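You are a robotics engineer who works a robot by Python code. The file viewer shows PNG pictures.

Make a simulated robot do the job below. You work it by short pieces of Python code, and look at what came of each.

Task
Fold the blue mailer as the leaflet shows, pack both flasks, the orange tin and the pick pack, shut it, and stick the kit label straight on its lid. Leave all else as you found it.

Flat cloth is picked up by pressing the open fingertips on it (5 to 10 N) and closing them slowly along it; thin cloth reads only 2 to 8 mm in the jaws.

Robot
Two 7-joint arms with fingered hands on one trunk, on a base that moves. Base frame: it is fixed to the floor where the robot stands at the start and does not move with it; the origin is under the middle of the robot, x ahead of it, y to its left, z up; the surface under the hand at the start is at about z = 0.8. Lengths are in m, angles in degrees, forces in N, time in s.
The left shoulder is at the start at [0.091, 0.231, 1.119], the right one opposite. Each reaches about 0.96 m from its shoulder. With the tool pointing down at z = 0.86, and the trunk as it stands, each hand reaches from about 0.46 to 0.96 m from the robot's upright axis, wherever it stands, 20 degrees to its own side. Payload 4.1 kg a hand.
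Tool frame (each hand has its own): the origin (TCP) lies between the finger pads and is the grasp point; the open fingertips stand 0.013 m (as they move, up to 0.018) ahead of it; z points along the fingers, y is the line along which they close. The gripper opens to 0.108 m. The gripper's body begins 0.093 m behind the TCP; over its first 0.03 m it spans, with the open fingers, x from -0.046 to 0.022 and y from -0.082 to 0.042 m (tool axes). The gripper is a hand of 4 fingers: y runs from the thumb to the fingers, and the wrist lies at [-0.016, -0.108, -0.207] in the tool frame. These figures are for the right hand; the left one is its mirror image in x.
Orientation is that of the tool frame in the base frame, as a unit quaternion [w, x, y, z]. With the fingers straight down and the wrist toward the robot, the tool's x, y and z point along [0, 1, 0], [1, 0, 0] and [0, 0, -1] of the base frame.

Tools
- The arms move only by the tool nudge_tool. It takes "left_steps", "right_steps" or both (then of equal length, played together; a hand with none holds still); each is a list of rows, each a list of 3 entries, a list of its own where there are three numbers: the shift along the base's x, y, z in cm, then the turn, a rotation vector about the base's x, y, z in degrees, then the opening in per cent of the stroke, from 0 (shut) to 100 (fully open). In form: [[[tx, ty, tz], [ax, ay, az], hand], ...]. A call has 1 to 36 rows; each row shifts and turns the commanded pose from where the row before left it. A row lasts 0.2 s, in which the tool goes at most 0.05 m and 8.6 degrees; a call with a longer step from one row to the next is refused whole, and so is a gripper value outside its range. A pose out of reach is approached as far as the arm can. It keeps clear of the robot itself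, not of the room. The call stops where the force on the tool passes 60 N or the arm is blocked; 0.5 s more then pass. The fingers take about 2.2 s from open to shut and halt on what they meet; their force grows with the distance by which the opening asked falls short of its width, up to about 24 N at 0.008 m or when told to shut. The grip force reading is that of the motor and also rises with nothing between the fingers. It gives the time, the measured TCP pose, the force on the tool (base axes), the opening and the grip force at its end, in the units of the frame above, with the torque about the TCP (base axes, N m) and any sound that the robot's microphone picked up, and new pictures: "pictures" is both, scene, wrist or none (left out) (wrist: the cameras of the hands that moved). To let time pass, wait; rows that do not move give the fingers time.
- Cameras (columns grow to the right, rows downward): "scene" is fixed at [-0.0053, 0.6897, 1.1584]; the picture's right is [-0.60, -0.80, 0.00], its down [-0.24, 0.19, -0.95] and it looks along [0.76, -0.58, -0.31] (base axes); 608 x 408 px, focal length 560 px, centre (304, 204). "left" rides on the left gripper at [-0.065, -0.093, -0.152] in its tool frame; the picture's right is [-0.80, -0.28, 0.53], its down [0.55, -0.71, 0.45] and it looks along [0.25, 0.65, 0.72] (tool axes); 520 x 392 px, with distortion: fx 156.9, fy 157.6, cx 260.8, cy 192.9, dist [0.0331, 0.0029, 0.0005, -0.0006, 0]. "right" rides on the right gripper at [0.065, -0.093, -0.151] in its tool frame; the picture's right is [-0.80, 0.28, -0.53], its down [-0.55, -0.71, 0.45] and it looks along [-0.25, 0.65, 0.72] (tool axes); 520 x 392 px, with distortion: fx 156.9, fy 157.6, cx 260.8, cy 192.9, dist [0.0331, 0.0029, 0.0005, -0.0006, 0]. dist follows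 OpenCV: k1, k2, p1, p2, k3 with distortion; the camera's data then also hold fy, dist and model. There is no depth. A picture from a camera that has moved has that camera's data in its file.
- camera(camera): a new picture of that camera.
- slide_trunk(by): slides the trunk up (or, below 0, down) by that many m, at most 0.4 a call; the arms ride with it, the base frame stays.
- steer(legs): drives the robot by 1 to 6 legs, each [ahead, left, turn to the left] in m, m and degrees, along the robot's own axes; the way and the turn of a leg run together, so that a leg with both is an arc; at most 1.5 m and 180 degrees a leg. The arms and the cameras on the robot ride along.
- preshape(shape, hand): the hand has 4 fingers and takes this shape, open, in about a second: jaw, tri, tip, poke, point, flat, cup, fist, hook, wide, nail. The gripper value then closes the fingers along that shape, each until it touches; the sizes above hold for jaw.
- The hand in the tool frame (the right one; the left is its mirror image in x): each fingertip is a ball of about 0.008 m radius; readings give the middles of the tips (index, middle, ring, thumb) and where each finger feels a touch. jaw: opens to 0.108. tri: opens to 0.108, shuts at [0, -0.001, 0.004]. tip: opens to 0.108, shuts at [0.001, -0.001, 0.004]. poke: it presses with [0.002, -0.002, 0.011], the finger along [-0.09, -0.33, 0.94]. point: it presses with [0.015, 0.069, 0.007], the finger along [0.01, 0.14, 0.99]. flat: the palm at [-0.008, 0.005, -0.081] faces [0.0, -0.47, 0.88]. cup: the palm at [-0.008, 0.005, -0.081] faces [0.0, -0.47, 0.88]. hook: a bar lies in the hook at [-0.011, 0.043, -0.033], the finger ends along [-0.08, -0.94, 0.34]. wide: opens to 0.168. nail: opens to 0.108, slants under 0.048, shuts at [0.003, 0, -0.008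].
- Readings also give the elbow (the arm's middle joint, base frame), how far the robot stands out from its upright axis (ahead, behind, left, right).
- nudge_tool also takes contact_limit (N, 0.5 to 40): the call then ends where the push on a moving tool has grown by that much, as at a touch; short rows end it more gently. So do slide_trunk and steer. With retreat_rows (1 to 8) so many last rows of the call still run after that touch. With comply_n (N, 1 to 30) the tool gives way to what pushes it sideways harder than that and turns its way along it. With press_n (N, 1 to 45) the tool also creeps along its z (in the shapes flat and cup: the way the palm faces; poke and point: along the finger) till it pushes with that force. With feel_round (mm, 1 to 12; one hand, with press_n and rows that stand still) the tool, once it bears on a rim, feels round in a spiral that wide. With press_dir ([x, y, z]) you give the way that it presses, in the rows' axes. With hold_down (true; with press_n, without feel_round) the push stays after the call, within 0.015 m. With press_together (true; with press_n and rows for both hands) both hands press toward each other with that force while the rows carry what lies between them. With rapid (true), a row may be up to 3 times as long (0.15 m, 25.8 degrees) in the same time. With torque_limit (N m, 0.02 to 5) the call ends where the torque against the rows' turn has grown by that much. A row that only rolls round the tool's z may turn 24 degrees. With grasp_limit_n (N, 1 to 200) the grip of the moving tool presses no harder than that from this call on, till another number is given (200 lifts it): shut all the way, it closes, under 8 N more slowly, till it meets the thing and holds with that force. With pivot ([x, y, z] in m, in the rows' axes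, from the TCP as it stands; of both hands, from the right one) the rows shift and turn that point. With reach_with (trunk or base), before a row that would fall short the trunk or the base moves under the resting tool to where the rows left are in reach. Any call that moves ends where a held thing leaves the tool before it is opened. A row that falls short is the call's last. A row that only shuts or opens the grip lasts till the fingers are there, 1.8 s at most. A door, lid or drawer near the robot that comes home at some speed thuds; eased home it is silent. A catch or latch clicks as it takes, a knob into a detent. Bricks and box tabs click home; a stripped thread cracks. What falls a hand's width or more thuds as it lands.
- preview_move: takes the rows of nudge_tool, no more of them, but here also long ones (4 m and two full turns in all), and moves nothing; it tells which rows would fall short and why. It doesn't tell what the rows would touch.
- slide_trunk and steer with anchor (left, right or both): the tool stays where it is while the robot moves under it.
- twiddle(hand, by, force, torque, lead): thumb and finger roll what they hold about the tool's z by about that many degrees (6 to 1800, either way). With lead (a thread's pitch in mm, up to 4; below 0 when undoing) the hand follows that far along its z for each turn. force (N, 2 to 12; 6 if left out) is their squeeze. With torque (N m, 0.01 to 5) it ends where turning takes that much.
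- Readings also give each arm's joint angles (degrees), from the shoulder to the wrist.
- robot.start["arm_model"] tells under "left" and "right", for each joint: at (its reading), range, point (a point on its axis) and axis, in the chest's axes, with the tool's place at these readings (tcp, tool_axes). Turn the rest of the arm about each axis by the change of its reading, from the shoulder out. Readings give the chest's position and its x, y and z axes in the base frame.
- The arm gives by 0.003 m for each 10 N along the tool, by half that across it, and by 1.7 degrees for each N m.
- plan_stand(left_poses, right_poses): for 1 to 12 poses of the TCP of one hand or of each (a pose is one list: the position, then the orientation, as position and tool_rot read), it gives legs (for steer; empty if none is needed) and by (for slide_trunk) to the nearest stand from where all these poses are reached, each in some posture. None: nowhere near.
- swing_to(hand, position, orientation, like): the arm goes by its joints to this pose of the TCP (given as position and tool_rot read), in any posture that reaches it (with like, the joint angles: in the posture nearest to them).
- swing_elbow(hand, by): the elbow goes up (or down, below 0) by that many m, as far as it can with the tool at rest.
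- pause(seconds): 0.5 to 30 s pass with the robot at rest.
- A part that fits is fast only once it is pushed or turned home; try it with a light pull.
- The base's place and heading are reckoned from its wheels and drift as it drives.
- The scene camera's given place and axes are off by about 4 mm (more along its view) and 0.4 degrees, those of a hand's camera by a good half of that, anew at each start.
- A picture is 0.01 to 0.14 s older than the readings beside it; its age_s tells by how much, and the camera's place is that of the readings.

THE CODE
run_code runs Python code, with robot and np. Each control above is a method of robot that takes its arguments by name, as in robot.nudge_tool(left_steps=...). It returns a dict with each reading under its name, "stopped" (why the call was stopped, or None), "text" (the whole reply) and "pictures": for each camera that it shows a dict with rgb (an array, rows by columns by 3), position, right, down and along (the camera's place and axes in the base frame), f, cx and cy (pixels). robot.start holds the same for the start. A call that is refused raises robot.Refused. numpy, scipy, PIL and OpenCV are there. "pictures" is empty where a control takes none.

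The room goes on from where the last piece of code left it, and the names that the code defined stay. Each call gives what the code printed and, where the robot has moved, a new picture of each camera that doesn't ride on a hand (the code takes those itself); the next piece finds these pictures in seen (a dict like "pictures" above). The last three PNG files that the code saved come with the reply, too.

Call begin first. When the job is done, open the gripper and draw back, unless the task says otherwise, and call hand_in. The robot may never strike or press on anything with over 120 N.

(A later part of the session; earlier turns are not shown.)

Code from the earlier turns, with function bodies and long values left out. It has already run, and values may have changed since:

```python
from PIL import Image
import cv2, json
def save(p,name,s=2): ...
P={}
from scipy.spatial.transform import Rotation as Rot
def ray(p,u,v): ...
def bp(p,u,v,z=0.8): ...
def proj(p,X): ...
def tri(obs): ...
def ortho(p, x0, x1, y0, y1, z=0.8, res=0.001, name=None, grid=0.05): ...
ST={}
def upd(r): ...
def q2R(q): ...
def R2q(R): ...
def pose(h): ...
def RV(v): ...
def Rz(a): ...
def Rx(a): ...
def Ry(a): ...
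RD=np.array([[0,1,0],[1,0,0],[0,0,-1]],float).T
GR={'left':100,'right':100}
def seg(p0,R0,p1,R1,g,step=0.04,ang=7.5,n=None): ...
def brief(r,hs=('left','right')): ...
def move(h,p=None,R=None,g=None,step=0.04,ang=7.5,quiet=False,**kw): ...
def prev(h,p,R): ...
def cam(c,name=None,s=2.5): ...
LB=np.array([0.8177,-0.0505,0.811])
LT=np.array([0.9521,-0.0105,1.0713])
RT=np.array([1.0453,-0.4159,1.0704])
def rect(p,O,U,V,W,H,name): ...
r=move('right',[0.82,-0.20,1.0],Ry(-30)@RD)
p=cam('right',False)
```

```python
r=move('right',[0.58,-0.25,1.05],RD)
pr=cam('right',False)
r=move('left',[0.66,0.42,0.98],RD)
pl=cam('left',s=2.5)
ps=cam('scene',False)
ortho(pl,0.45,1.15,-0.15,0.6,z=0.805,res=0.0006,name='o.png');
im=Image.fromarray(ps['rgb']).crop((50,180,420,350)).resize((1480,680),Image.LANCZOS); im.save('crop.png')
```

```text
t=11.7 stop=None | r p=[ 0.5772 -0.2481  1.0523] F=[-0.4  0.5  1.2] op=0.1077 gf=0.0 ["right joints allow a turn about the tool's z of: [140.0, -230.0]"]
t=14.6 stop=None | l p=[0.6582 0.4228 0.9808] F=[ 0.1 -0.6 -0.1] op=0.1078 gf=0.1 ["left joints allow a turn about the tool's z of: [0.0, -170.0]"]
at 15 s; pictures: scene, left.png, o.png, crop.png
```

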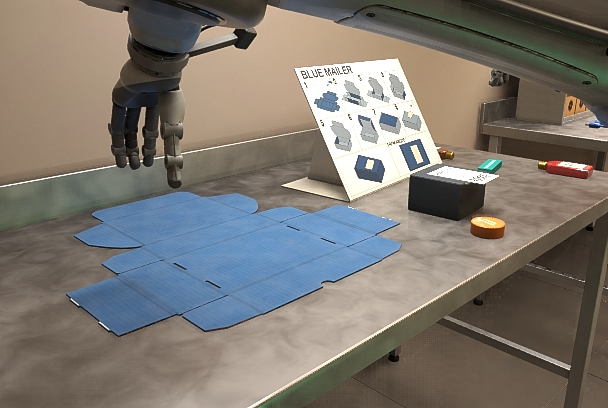

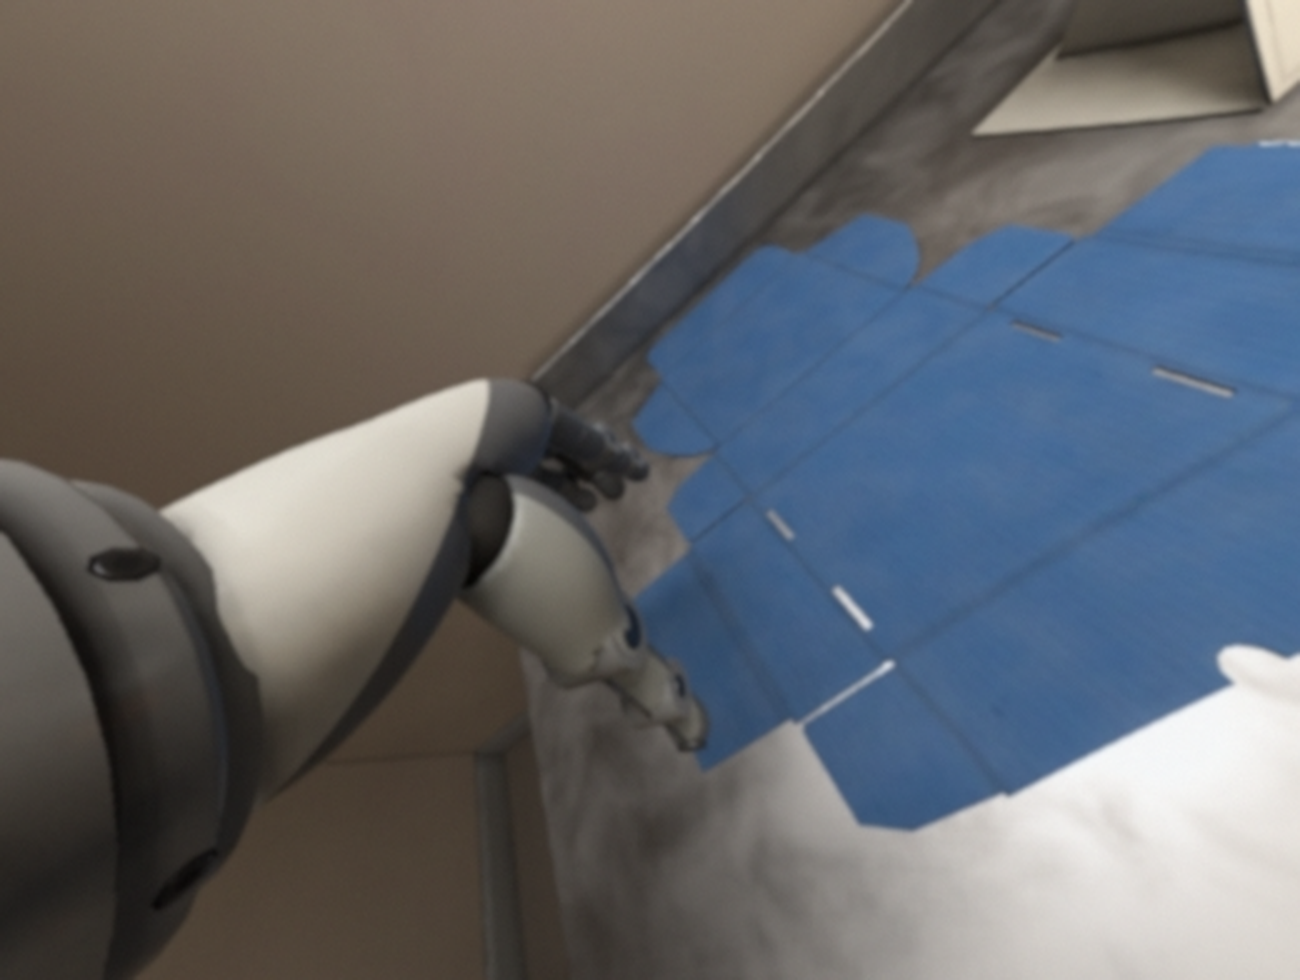

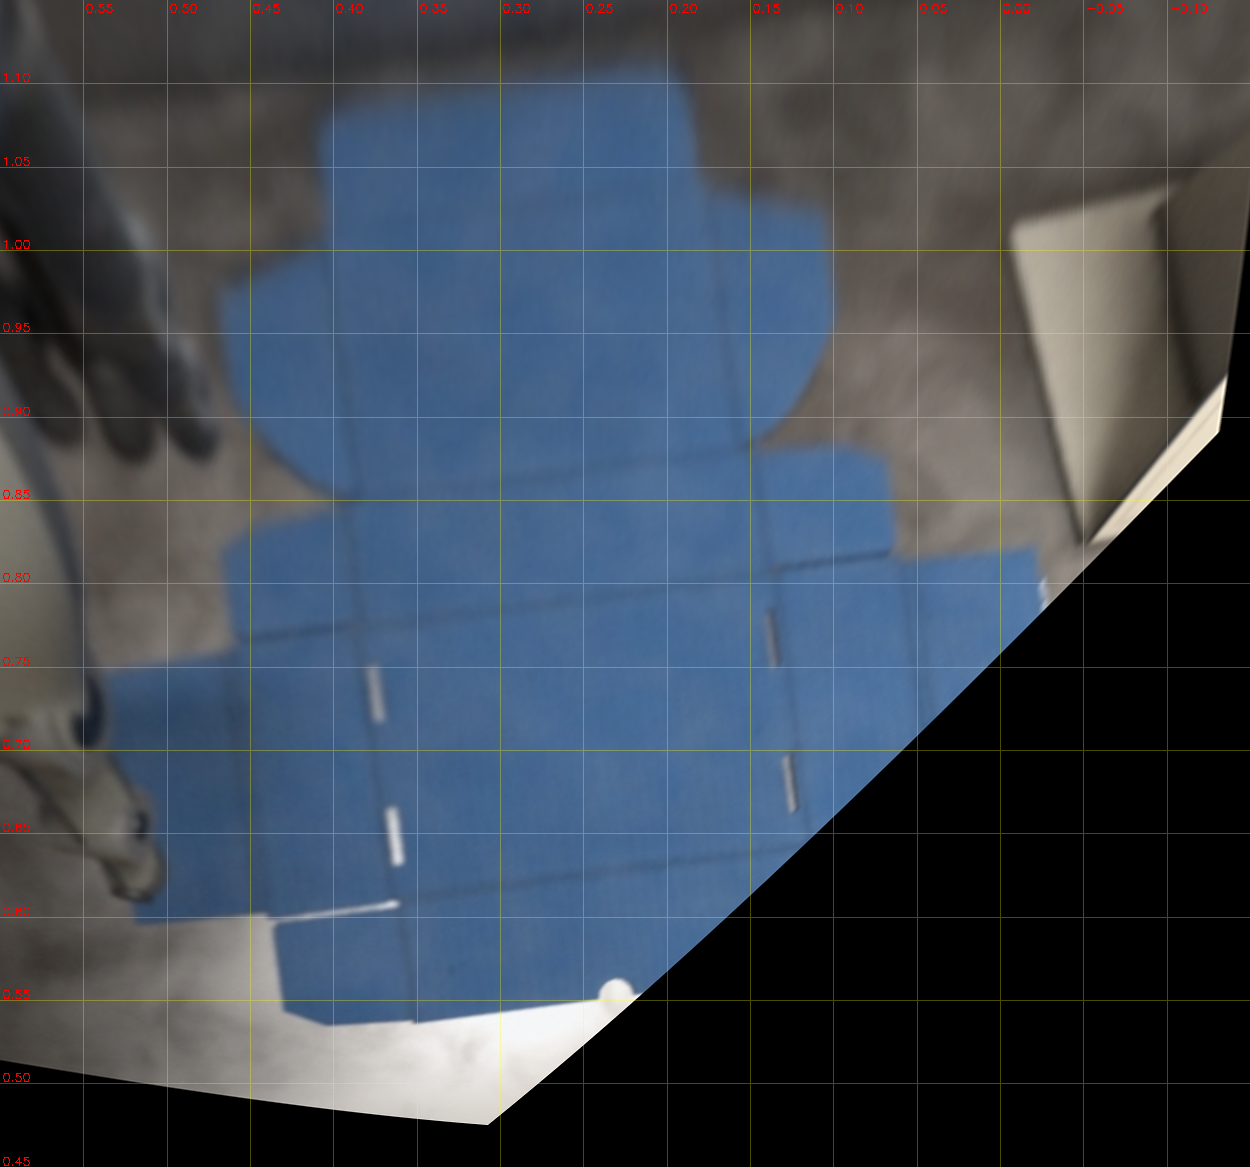

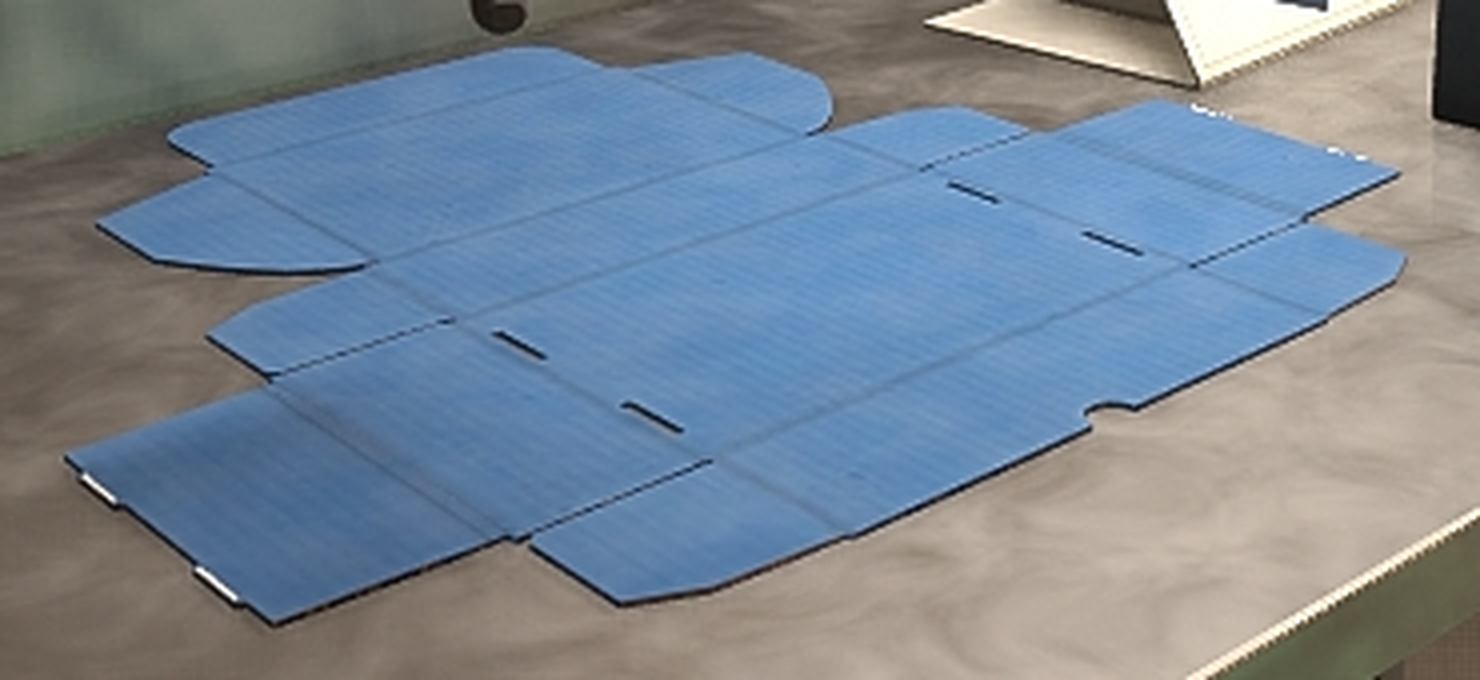

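```python
r=move('left',[0.6,0.28,1.02],RD)
r=upd(robot.steer(legs=[[0.016,0.163,0],[0,0,7.5]])); print(r['text'])
```

```text
t=16.0 stop=None | l p=[0.5978 0.2775 1.0188] F=[ 0.   0.  -0.5] op=0.1078 gf=0.0 ["left joints allow a turn about the tool's z of: [20.0, -330.0]"]
time: 18.4
left_position: [0.5742, 0.5124, 1.0186]
left_tool_rot: [0.001, 0.662, 0.75, -0.001]
left_contact_force: [0.3, -0.3, 0.1]
left_torque: [-0.01, -0.01, 0.0]
left_opening: 0.1078
left_grip_force: 0.0
left_shape: jaw
left_fingertips: [[-0.0087, 0.0617, 0.0041], [0.0108, 0.0623, 0.0039], [0.0275, 0.0621, -0.0008], [0.0074, -0.0612, 0.0014]]
left_joint angles: [98.7, 83.7, -84.0, 108.9, -97.8, 64.6, -128.7]
left_elbow: [0.2185, 0.7355, 1.2499]
right_position: [0.6183, -0.0132, 1.0521]
right_tool_rot: [0.002, 0.662, 0.75, 0.001]
right_contact_force: [-0.6, 0.5, 0.1]
right_torque: [-0.01, -0.01, -0.04]
right_opening: 0.1077
right_grip_force: 0.0
right_shape: jaw
right_fingertips: [[0.0092, 0.0602, 0.0036], [-0.0108, 0.0624, 0.004], [-0.0278, 0.0618, 0.0001], [-0.0071, -0.0617, 0.0015]]
right_joint angles: [57.4, 58.8, -22.9, 132.3, 64.3, -110.2, 65.0]
right_elbow: [0.4281, -0.3009, 1.0505]
trunk travel left (down, up): [-0.602, 0.338]
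robot x, y, heading: [0.0153, 0.1609, 7.3]
stands out: [0.68, 0.289, 0.628, 0.59]
chest position: [0.0204, 0.1636, 1.0951]
chest axes: [[0.9922, 0.1242, -0.0038], [-0.1243, 0.9923, -0.0008], [0.0037, 0.0012, 1.0]]
at 18 s; pictures: scene
```

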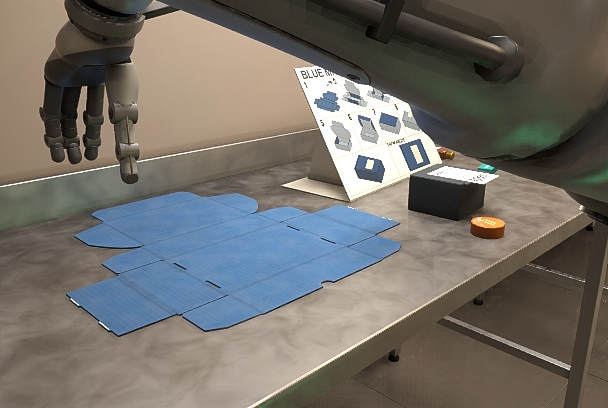

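```python
WO=np.array([0.0153,0.1609,0]); WR=Rz(7.5)
def toW(p): return WR.T@(np.array(p,float)-WO)
def toB(p): return WO+WR@np.array(p,float)
def pose(h): return toW(ST[h+'_position']), WR.T@q2R(ST[h+'_tool_rot'])
def force(h): return WR.T@np.array(ST[h+'_contact_force'])
def tips(h):
    p,R=pose(h); return p+np.array(ST[h+'_fingertips'])@R.T
def seg(p0,R0,p1,R1,g,step=0.04,ang=7.5,n=None):
    rv=WR@np.degrees(Rot.from_matrix(R1@R0.T).as_rotvec()); d=WR@(np.array(p1)-p0)
    if n is None: n=max(1,int(np.ceil(np.linalg.norm(d)/step)),int(np.ceil(np.linalg.norm(rv)/ang)))
    return [[[float(x) for x in d/n*100],[float(x) for x in rv/n],float(g)] for _ in range(n)]
def brief(r,hs=('left','right')):
    s='t=%.1f stop=%s'%(r.get('time',-1),r.get('stopped'))
    for h in hs:
        s+=' | %s p=%s F=%s op=%.4f gf=%.1f'%(h[0],pose(h)[0],np.round(force(h),1),ST[h+'_opening'],ST[h+'_grip_force'])
    std=('position','tool_rot','contact_force','torque','opening','grip_force','shape','fingertips','joint angles','elbow')
    known=('time','trunk travel','robot x','stands out','chest','left joints allow','right joints allow')+tuple(a+'_'+b+':' for a in('left','right') for b in std)
    ex=[l for l in r['text'].split('\n') if l.strip() and not l.startswith(known)]
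    print(s, ex if ex else '')
SC={'R':np.eye(3),'t':np.zeros(3)}
def picW(p,c=None):
    q=dict(p); q['position']=toW(p['position'])
    for k in('right','down','along'): q[k]=WR.T@p[k]
    if c=='scene':
        q['position']=q['position']+SC['t']
        for k in('right','down','along'): q[k]=SC['R']@q[k]
    return q
def cam(c,name=None,s=2.5):
    p=picW(robot.camera(camera=c)['pictures'][c],c); P[c]=p
    if name is not False: save(p,name or c+'.png',s)
    return p
def shape(h,s):
    r=upd(robot.preshape(shape=s,hand=h)); GR[h]=100; brief(r,(h,)); print(np.array(ST[h+'_fingertips'])); return r
shape('right','poke')
move('right',[0.52,-0.20,0.86],RD)
r=move('right',[0.52,-0.20,0.79],RD,contact_limit=3,step=0.004)
print(tips('right')); print(r['text'])
r=upd(robot.pause(seconds=1)); brief(r,('right',))
cam('scene');
```

```text
t=20.0 stop=None | r p=[ 0.5746 -0.252   1.0538] F=[-0.3 -1.1  0.8] op=0.0000 gf=0.1 
[[ 0.0025  0.0048  0.0039]
 [-0.0101 -0.0044 -0.0452]
 [-0.0272 -0.0074 -0.0573]
 [ 0.0061 -0.0008 -0.0419]]
t=22.5 stop=None | r p=[ 0.5201 -0.2026  0.8571] F=[ 0.7 -0.8  0.3] op=0.0000 gf=0.0 
t=25.7 stop=stopped in row 13 (right hand): the force on the tool changed by as much as was asked; the commanded pose now lies on the row's line, as far along as the tool got | r p=[ 0.522  -0.1975  0.8124] F=[ 0.5  0.2 -0.4] op=0.0000 gf=0.1 ['right_touch: [[0.0047, 0.0046, 0.0118], -, -, -]', "stopped in row 13 (right hand): the force on the tool changed by as much as was asked; the commanded pose now lies on the row's line, as far along as the tool got"]
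[[ 0.5219 -0.1956  0.8092]
 [ 0.5175 -0.2076  0.8636]
 [ 0.5144 -0.2238  0.8718]
 [ 0.5192 -0.1913  0.8563]]
time: 25.7
left_position: [0.5744, 0.5117, 1.0198]
left_tool_rot: [0.001, 0.662, 0.75, -0.001]
left_contact_force: [0.7, -0.1, 0.0]
left_torque: [-0.01, 0.0, 0.02]
left_opening: 0.1078
left_grip_force: 0.1
left_shape: jaw
left_fingertips: [[-0.0087, 0.0617, 0.0041], [0.0108, 0.0623, 0.0039], [0.0275, 0.0621, -0.0008], [0.0074, -0.0612, 0.0014]]
left_joint angles: [98.8, 83.7, -84.0, 108.8, -97.7, 64.7, -128.8]
left_elbow: [0.2162, 0.7355, 1.2445]
right_position: [0.5586, 0.0332, 0.8124]
right_tool_rot: [-0.001, 0.659, 0.752, -0.001]
right_contact_force: [0.5, 0.3, -0.4]
right_torque: [-0.02, 0.0, 0.0]
right_opening: 0.0
right_grip_force: 0.1
right_shape: poke
right_fingertips: [[0.0019, -0.0001, 0.0032], [-0.0101, -0.0046, -0.0512], [-0.0263, -0.0078, -0.0594], [0.0062, -0.0029, -0.0439]]
right_touch: [[0.0047, 0.0046, 0.0118], -, -, -]
right_joint angles: [35.8, 54.5, -50.6, 140.6, 27.7, -94.7, 75.6]
right_elbow: [0.3595, -0.3142, 0.9266]
right joints allow a turn about the tool's z of: [70.0, -260.0]
trunk travel left (down, up): [-0.601, 0.339]
robot x, y, heading: [0.0153, 0.1609, 7.3]
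stands out: [0.68, 0.289, 0.627, 0.591]
chest position: [0.0197, 0.162, 1.0943]
chest axes: [[0.9923, 0.1239, -0.0036], [-0.1239, 0.9923, -0.0003], [0.0035, 0.0008, 1.0]]
stopped in row 13 (right hand): the force on the tool changed by as much as was asked; the commanded pose now lies on the row's line, as far along as the tool got
t=26.7 stop=None | r p=[ 0.5218 -0.1975  0.8123] F=[0.  0.3 0.4] op=0.0000 gf=0.0 ['left_mean force: [0.12, -0.05, -0.06]', 'right_mean force: [0.52, -0.09, 0.27]']
at 27 s; pictures: scene, scene.png
```

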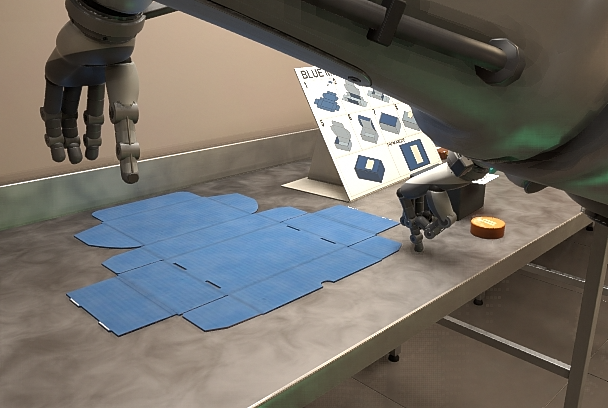

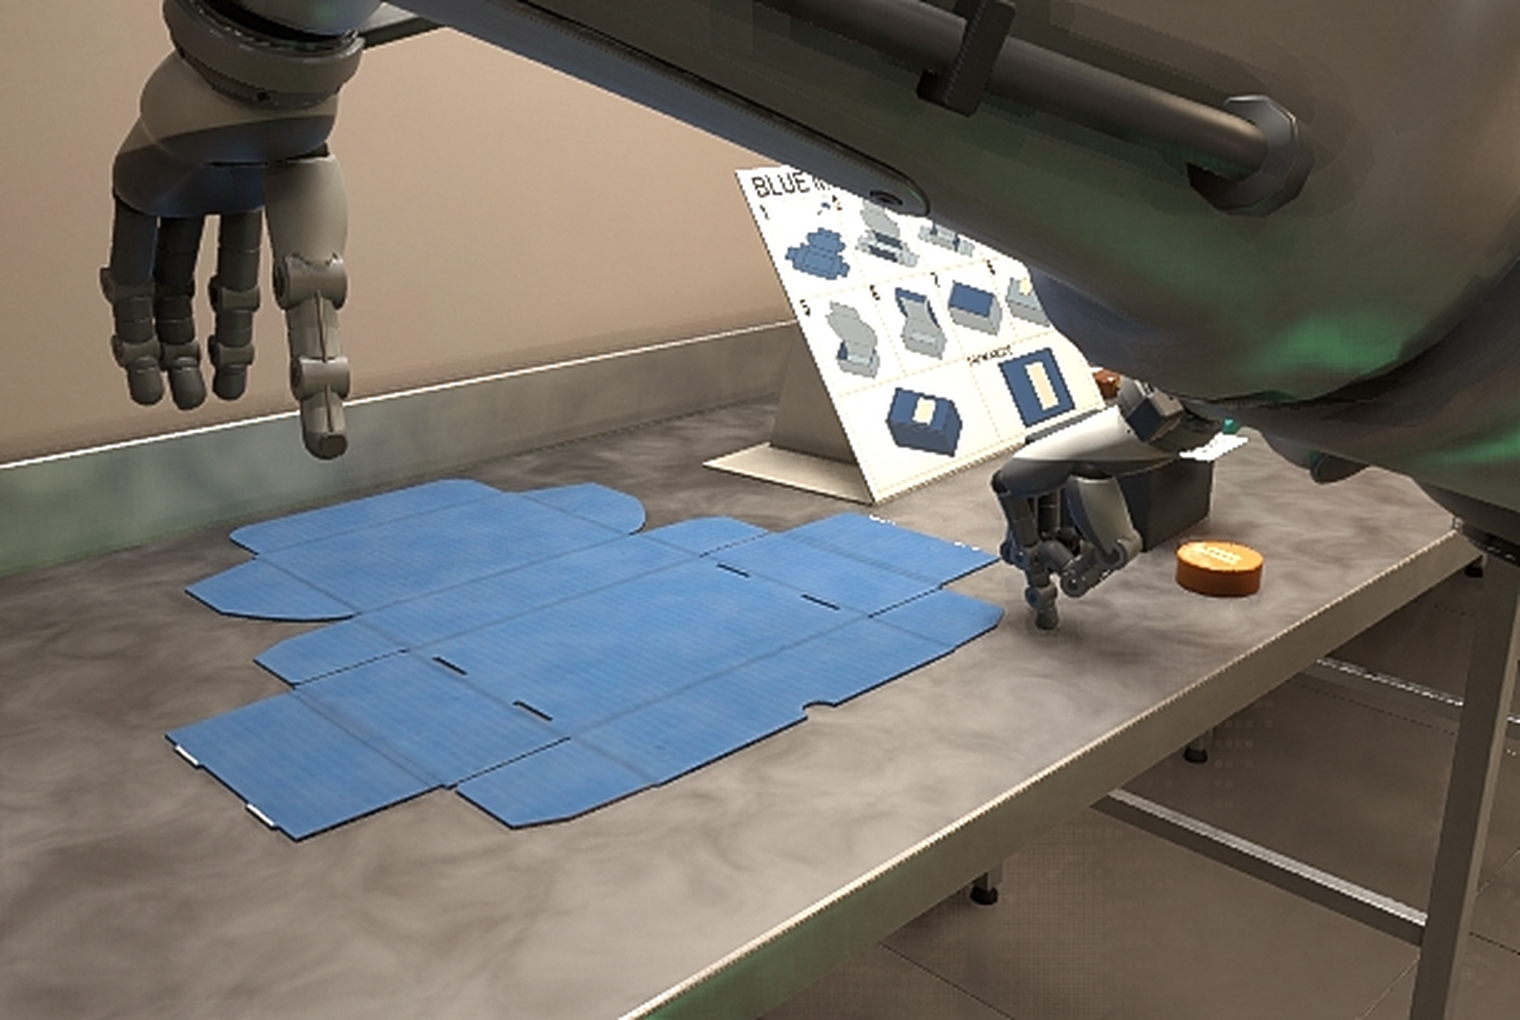

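```python
CMD={h:pose(h) for h in('left','right')}
def sync(h): CMD[h]=pose(h)
def run(rowsd,**kw):
    r=upd(robot.nudge_tool(**{h+'_steps':v for h,v in rowsd.items()},**kw)); return r
def path(wps,step=0.04,ang=7.5,quiet=False,**kw):
    # wps: {hand:[(p,R,g),...]} equal length lists
    hs=list(wps); n=len(wps[hs[0]]); rows={h:[] for h in hs}; cur={h:CMD[h] for h in hs}; trk={h:[] for h in hs}
    for i in range(n):
        tg={}
        for h in hs:
            w=wps[h][i]; p=cur[h][0] if w[0] is None else np.array(w[0],float); R=cur[h][1] if len(w)<2 or w[1] is None else w[1]
            if len(w)>2 and w[2] is not None: GR[h]=w[2]
            tg[h]=(p,R)
        m=max(len(seg(*cur[h],*tg[h],0,step,ang)) for h in hs)
        for h in hs:
            rows[h]+=seg(*cur[h],*tg[h],GR[h],n=m); cur[h]=tg[h]
    N=len(rows[hs[0]])
    for i in range(0,N,36):
        r=run({h:rows[h][i:i+36] for h in hs},**kw)
        if r['stopped']: break
    for h in hs:
        CMD[h]=cur[h]
        if r['stopped'] or 'press_n' in kw or 'comply_n' in kw: sync(h)
    if not quiet: brief(r,hs)
    return r
def move(h,p=None,R=None,g=None,**kw): return path({h:[(p,R,g)]},**kw)
def rel(h,d,**kw): return move(h,CMD[h][0]+np.array(d,float),**kw)
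def err(h):
    p,R=pose(h); return p-CMD[h][0], np.degrees(Rot.from_matrix(R@CMD[h][1].T).as_rotvec())
def wait(s=0.5,show=True):
    r=upd(robot.pause(seconds=s))
    if show: brief(r)
    return r
def prev(h,p,R):
    r=robot.preview_move(**{h+'_steps':seg(*CMD[h],np.array(p,float),R,GR[h],n=12)}); print(r['text']); return r
move('right',[0.52,-0.20,0.95],RD); print(err('right'))
move('left',[0.55,0.36,1.0],RD); print(err('left'))
move('right',[0.70,-0.17,0.93],RD); wait(0.5); print(err('right'))
A1=cam('right',False)
ortho(A1,0.45,1.15,-0.35,0.35,z=0.803,res=0.0005,name='o1.png');
move('right',[0.84,-0.12,0.93],RD); wait(0.5); print(err('right'))
A2=cam('right',False)
ortho(A2,0.45,1.15,-0.35,0.35,z=0.803,res=0.0005,name='o2.png');
ortho(cam('scene',False),0.35,1.15,-0.4,0.35,z=0.803,res=0.0005,name='o3.png');
```

```text
t=29.9 stop=None | r p=[ 0.5211 -0.2024  0.9406] F=[0.2 0.4 0.4] op=0.0000 gf=0.0 ['right hand out of reach, approached as far as the arm can: row 4 (row 4: joint 3, 4 at its end (1 is at the shoulder); short by 0.014 m and 1.0 degrees)']
(array([ 0.0011, -0.0024, -0.0094]), array([ 0.1286,  0.7225, -0.1198]))
t=31.0 stop=None | l p=[0.5471 0.3625 1.0023] F=[ 0.4 -0.3 -0.4] op=0.1078 gf=0.0 
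(array([-0.0029,  0.0025,  0.0023]), array([ 0.2371, -0.0967,  0.1174]))
t=33.0 stop=None | r p=[ 0.7004 -0.1722  0.9173] F=[-0.6  0.2  0.6] op=0.0000 gf=0.1 
t=33.5 stop=None | l p=[0.5474 0.3619 1.0024] F=[0.3 0.3 0. ] op=0.1078 gf=0.0 | r p=[ 0.7003 -0.1722  0.9174] F=[0.4 0.6 0.5] op=0.0000 gf=0.0 ['left_mean force: [-0.11, 0.16, -0.07]', 'right_mean force: [-0.08, -0.42, -0.19]']
(array([ 0.0003, -0.0022, -0.0126]), array([ 0.053 ,  0.8087, -0.1198]))
t=34.9 stop=None | r p=[ 0.8393 -0.1207  0.9173] F=[-0.   0.4 -0.5] op=0.0000 gf=0.0 
t=35.4 stop=None | l p=[0.5486 0.3628 1.0004] F=[ 1.1 -0.3  0. ] op=0.1078 gf=0.1 | r p=[ 0.8399 -0.1203  0.9168] F=[-0.5 -0.1  0.1] op=0.0000 gf=0.0 ['left_mean force: [-0.08, -0.05, 0.09]', 'right_mean force: [0.07, 0.04, 0.0]']
(array([-0.0001, -0.0003, -0.0132]), array([0.0636, 0.9703, 0.0419]))
at 35 s; pictures: scene, o1.png, o2.png, o3.png
```

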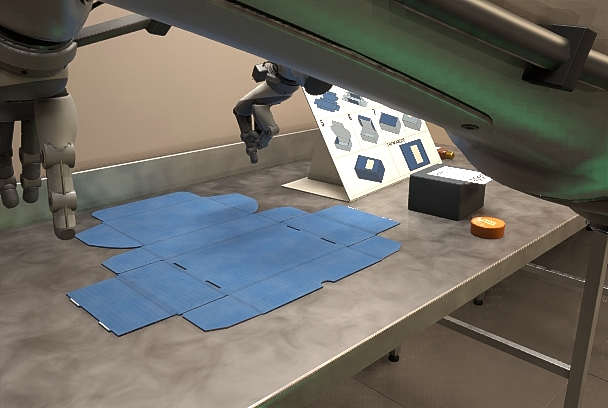

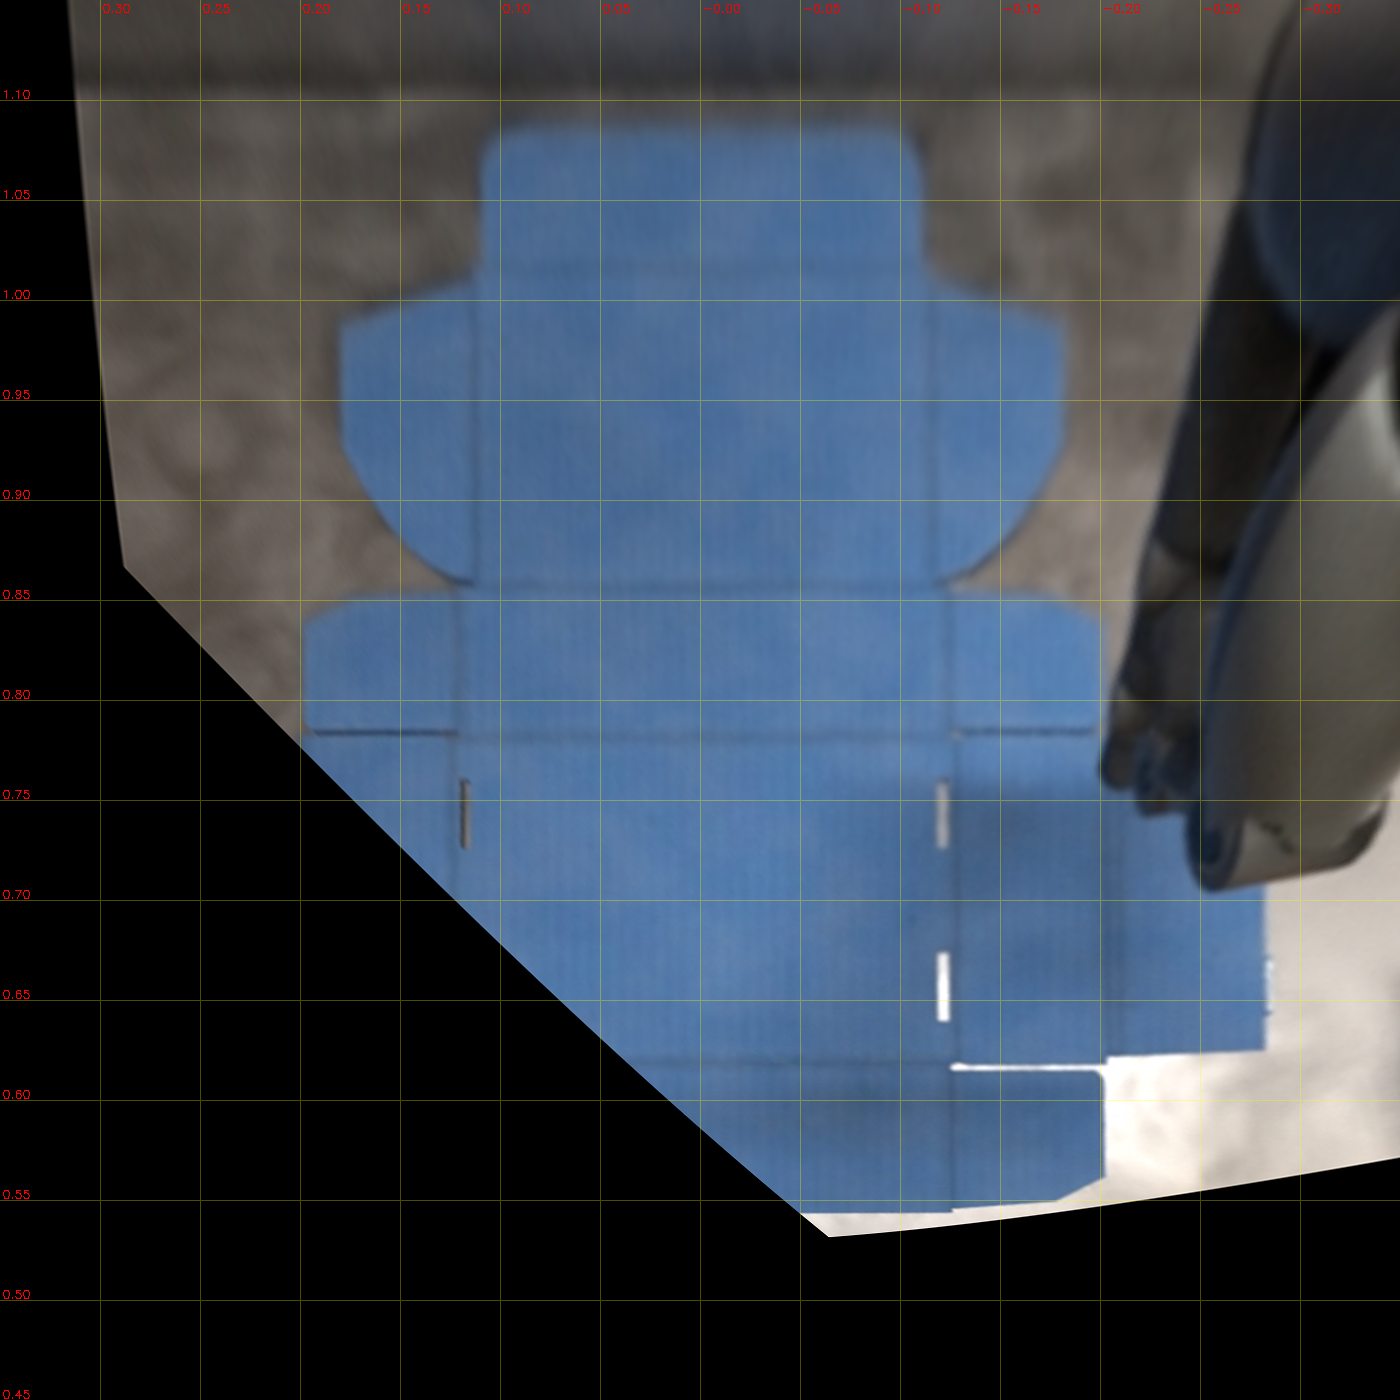

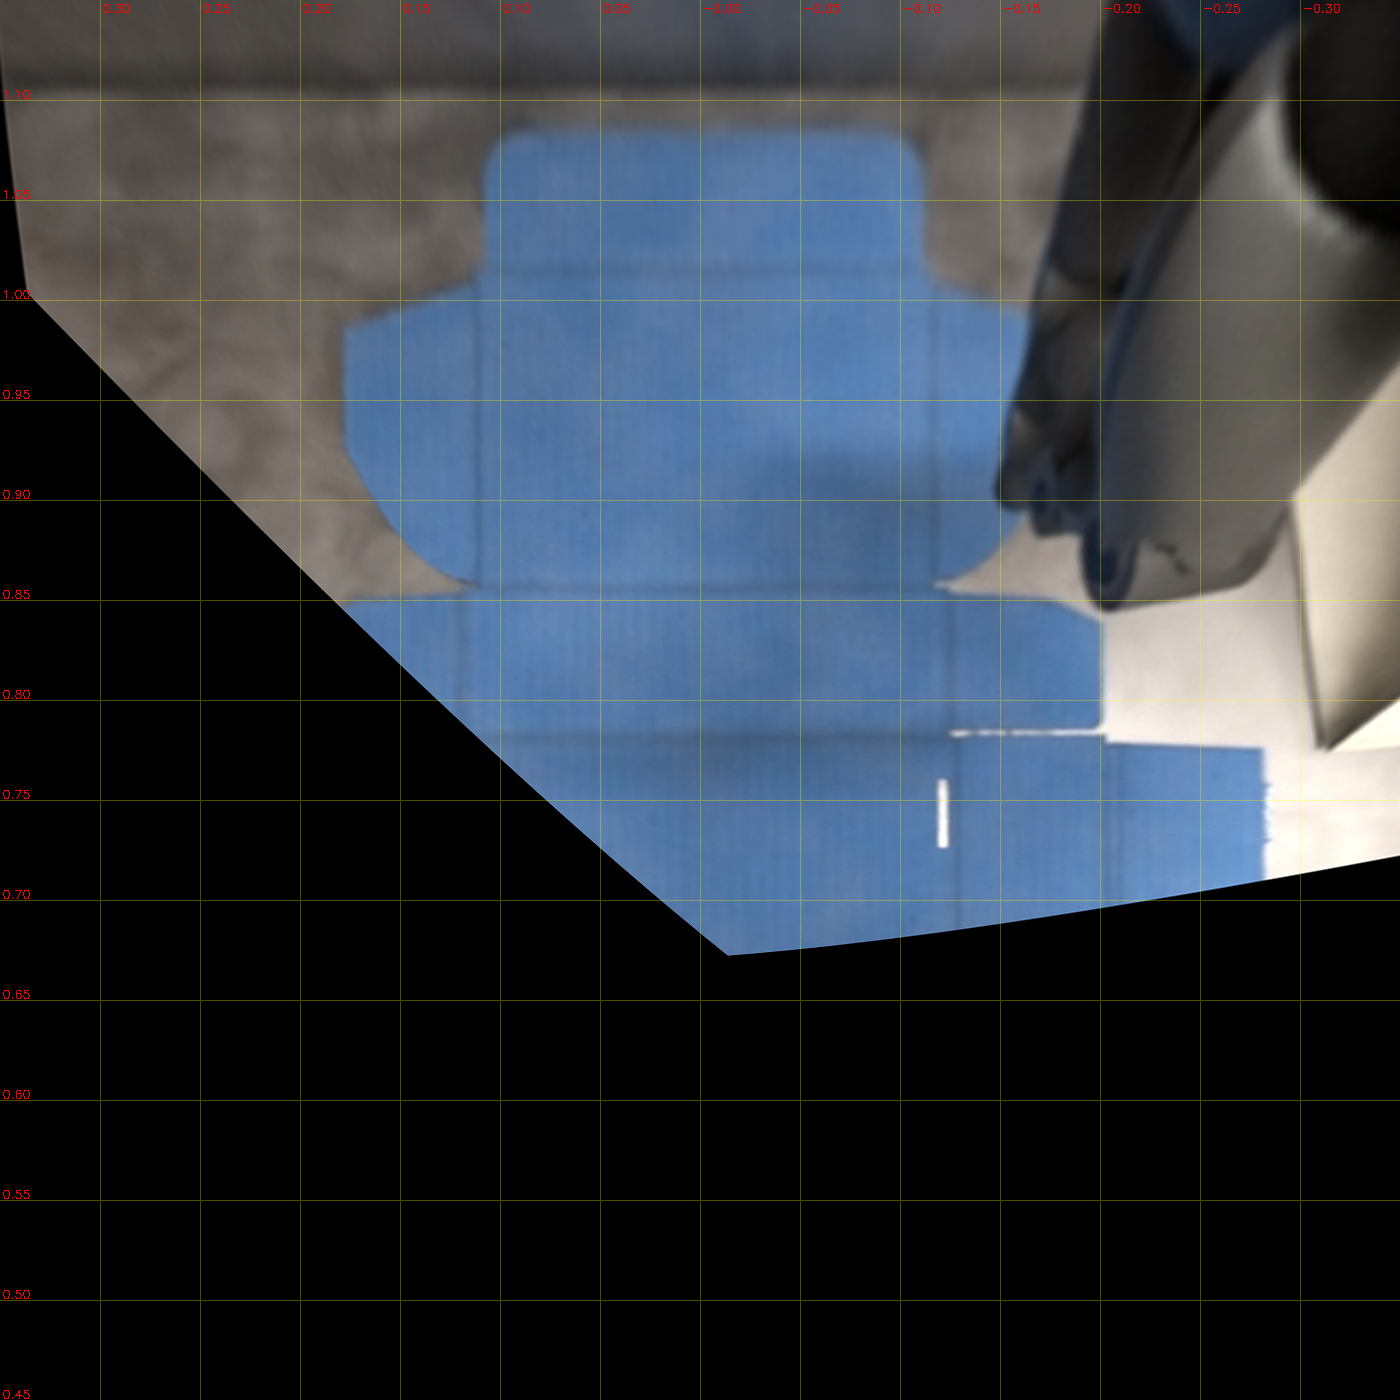

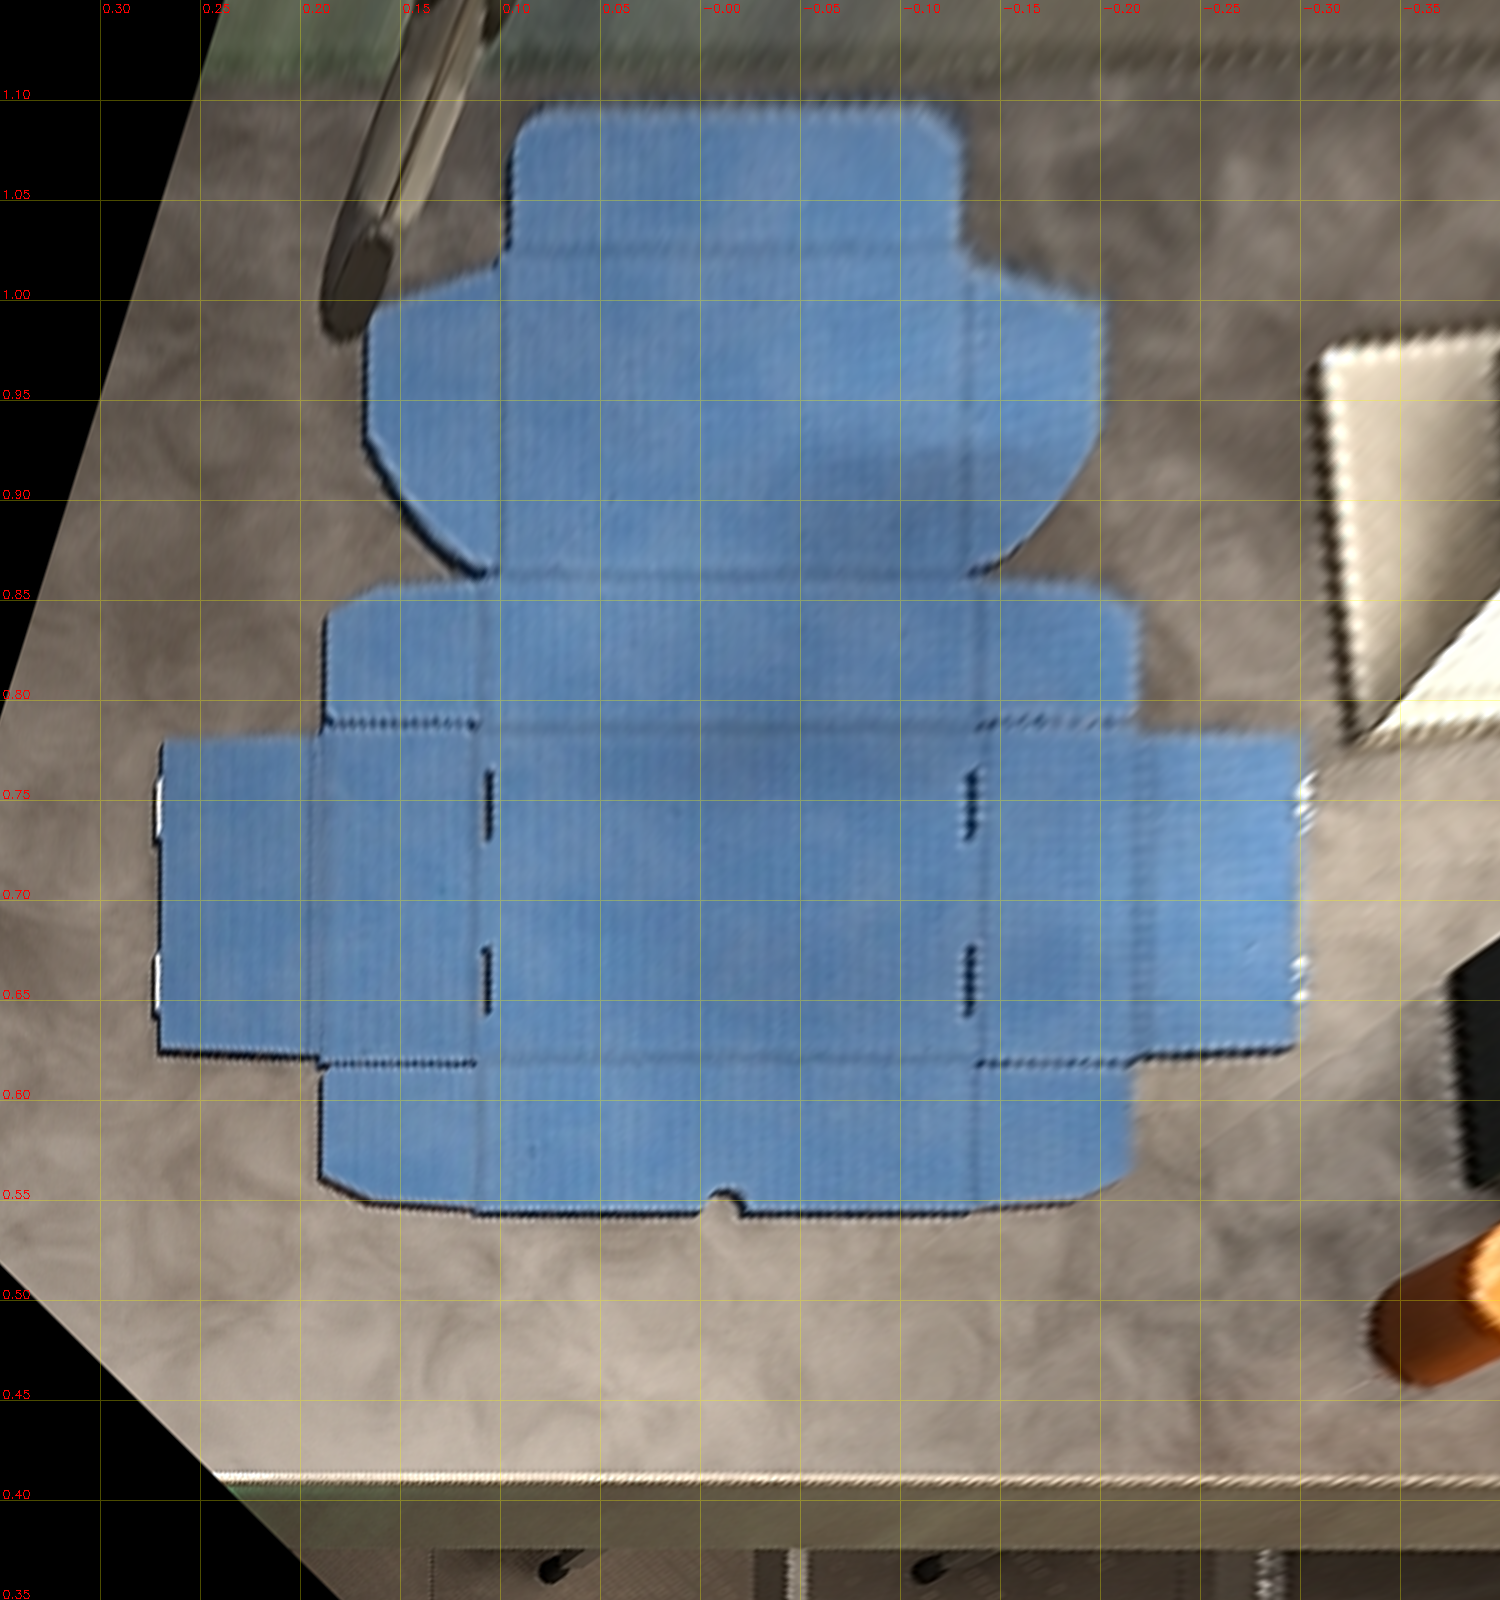

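```python
from scipy.optimize import least_squares
ps=P['scene']
def o3(c,r): return np.array([1.15-r*0.0005,0.35-c*0.0005,0.803])
def o1(c,r): return np.array([1.15-r*0.0005,0.35-c*0.0005,0.803])
pairs=[((489,805),(465,814)),((971,803),(943,814)),((969,980),(943,987)),((478,1062),(459,1067)),((978,1063),(951,1067)),((1297,1045),(1266,1050)),((1303,735),(1263,749)),((500,572),(478,584)),((970,573),(935,584)),((503,248),(478,272)),((965,247),(930,272)),((478,722),(457,733)),((161,1050),(146,1050)),((163,742),(148,749))]
uv=np.array([proj(ps,o3(*a))[0] for a,b in pairs]); X=np.array([o1(*b) for a,b in pairs])
def f(x):
    q=dict(ps); R=RV(x[3:]); q['position']=ps['position']+x[:3]
    for k in('right','down','along'): q[k]=R@ps[k]
    return np.r_[(proj(q,X)-uv).ravel()/0.5, x[:3]/0.008, x[3:]/0.5]
s=least_squares(f,np.zeros(6)); print(s.x, np.round(s.fun*0.5,1))
SC['t']=s.x[:3]; SC['R']=RV(s.x[3:])
AM=robot.start['arm_model']
def fk(h,q,full=False):
    m=AM[h]; R=np.eye(3); t=np.zeros(3); pts=[]
    for i in range(7):
        a=np.array(m['axis'][i]); a/=np.linalg.norm(a); p=np.array(m['point'][i])
        pts.append(R@p+t)
        Ri=Rot.from_rotvec(a*np.radians(q[i]-m['at'][i])).as_matrix()
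        t=R@(p-Ri@p)+t; R=R@Ri
    C=WR.T@np.array(ST['chest axes']).T; c=toW(ST['chest position'])
    p=C@(R@np.array(m['tcp'])+t)+c; Rt=C@R@np.array(m['tool_axes']).T
    if full: return p,Rt,np.array(pts)@C.T+c
    return p,Rt
for h in('left','right'): print(fk(h,ST[h+'_joint angles'])[0]-pose(h)[0], np.round(fk(h,ST[h+'_joint angles'])[1]-pose(h)[1],3).ravel())
_old_path=path
def path(wps,**kw):
    r=_old_path(wps,**kw)
    if 'out of reach' in r['text']:
        for h in wps: sync(h)
    return r
sync('right')
move('right',[0.58,0.0,0.90],RD)
shape('right','nail')
for g in (60,40,25,10,0):
    move('right',g=g,quiet=True); print(g,ST['right_opening'],np.array(ST['right_fingertips']).ravel())
move('right',g=35)
cam('scene');cam('right');
```

```text
[0.0052 0.0027 0.0006 0.1975 0.2772 0.1221] [-0.7  0.4  0.5 -0.   0.5 -0.   0.4  0.3 -0.1 -0.   0.2 -0.2 -0.2  0.2  0.  -0.2 -1.4 -0.1  0.4  0.1  0.1 -0.   0.3  0.1 -0.5 -0.3  0.4 -0.2  0.3  0.2  0.
  0.2  0.3  0.1]
[-0.0058  0.0013  0.0014] [-0.001  0.     0.002  0.     0.001 -0.002 -0.002  0.002 -0.   ]
[-0.0035  0.0015  0.0041] [-0.001  0.     0.006  0.     0.001  0.001  0.001  0.006 -0.   ]
t=37.4 stop=None | r p=[ 0.5816 -0.0023  0.8977] F=[ 0.5  0.4 -0.2] op=0.0000 gf=0.2 
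t=38.3 stop=None | r p=[ 0.5829 -0.002   0.8975] F=[ 0.3  0.4 -0.1] op=0.1038 gf=0.1 
[[-0.0005  0.0599  0.0041]
 [-0.0101 -0.0046 -0.0512]
 [-0.0263 -0.0078 -0.0594]
 [-0.007  -0.0576  0.003 ]]
60 0.0675 [ 0.0006  0.032   0.002  -0.0104 -0.0043 -0.0543 -0.0266 -0.0072 -0.0621 -0.0014 -0.0317 -0.0008]
40 0.0431 [ 0.0011  0.028  -0.0074 -0.0103 -0.0042 -0.0508 -0.0266 -0.0072 -0.0602 -0.0007 -0.03   -0.009 ]
25 0.0262 [ 0.0019  0.021  -0.0076 -0.0103 -0.0042 -0.0508 -0.0266 -0.0072 -0.0602  0.0002 -0.0196 -0.0086]
10 0.0102 [ 0.0038  0.0116 -0.0081 -0.0091 -0.0038 -0.0522 -0.0276 -0.0081 -0.0605  0.0024 -0.0113 -0.0107]
0 0.0003 [ 0.0036  0.0042 -0.0077 -0.0091 -0.004  -0.053  -0.0271 -0.0078 -0.0632  0.0021 -0.0051 -0.0106]
t=46.0 stop=None | r p=[ 0.583  -0.002   0.8975] F=[-0.9 -0.3 -0.7] op=0.0369 gf=0.1 ['left_mean force: [-0.02, 0.01, -0.22]', 'right_mean force: [0.19, -0.05, -0.02]']
at 46 s; pictures: scene, scene.png, right.png
```

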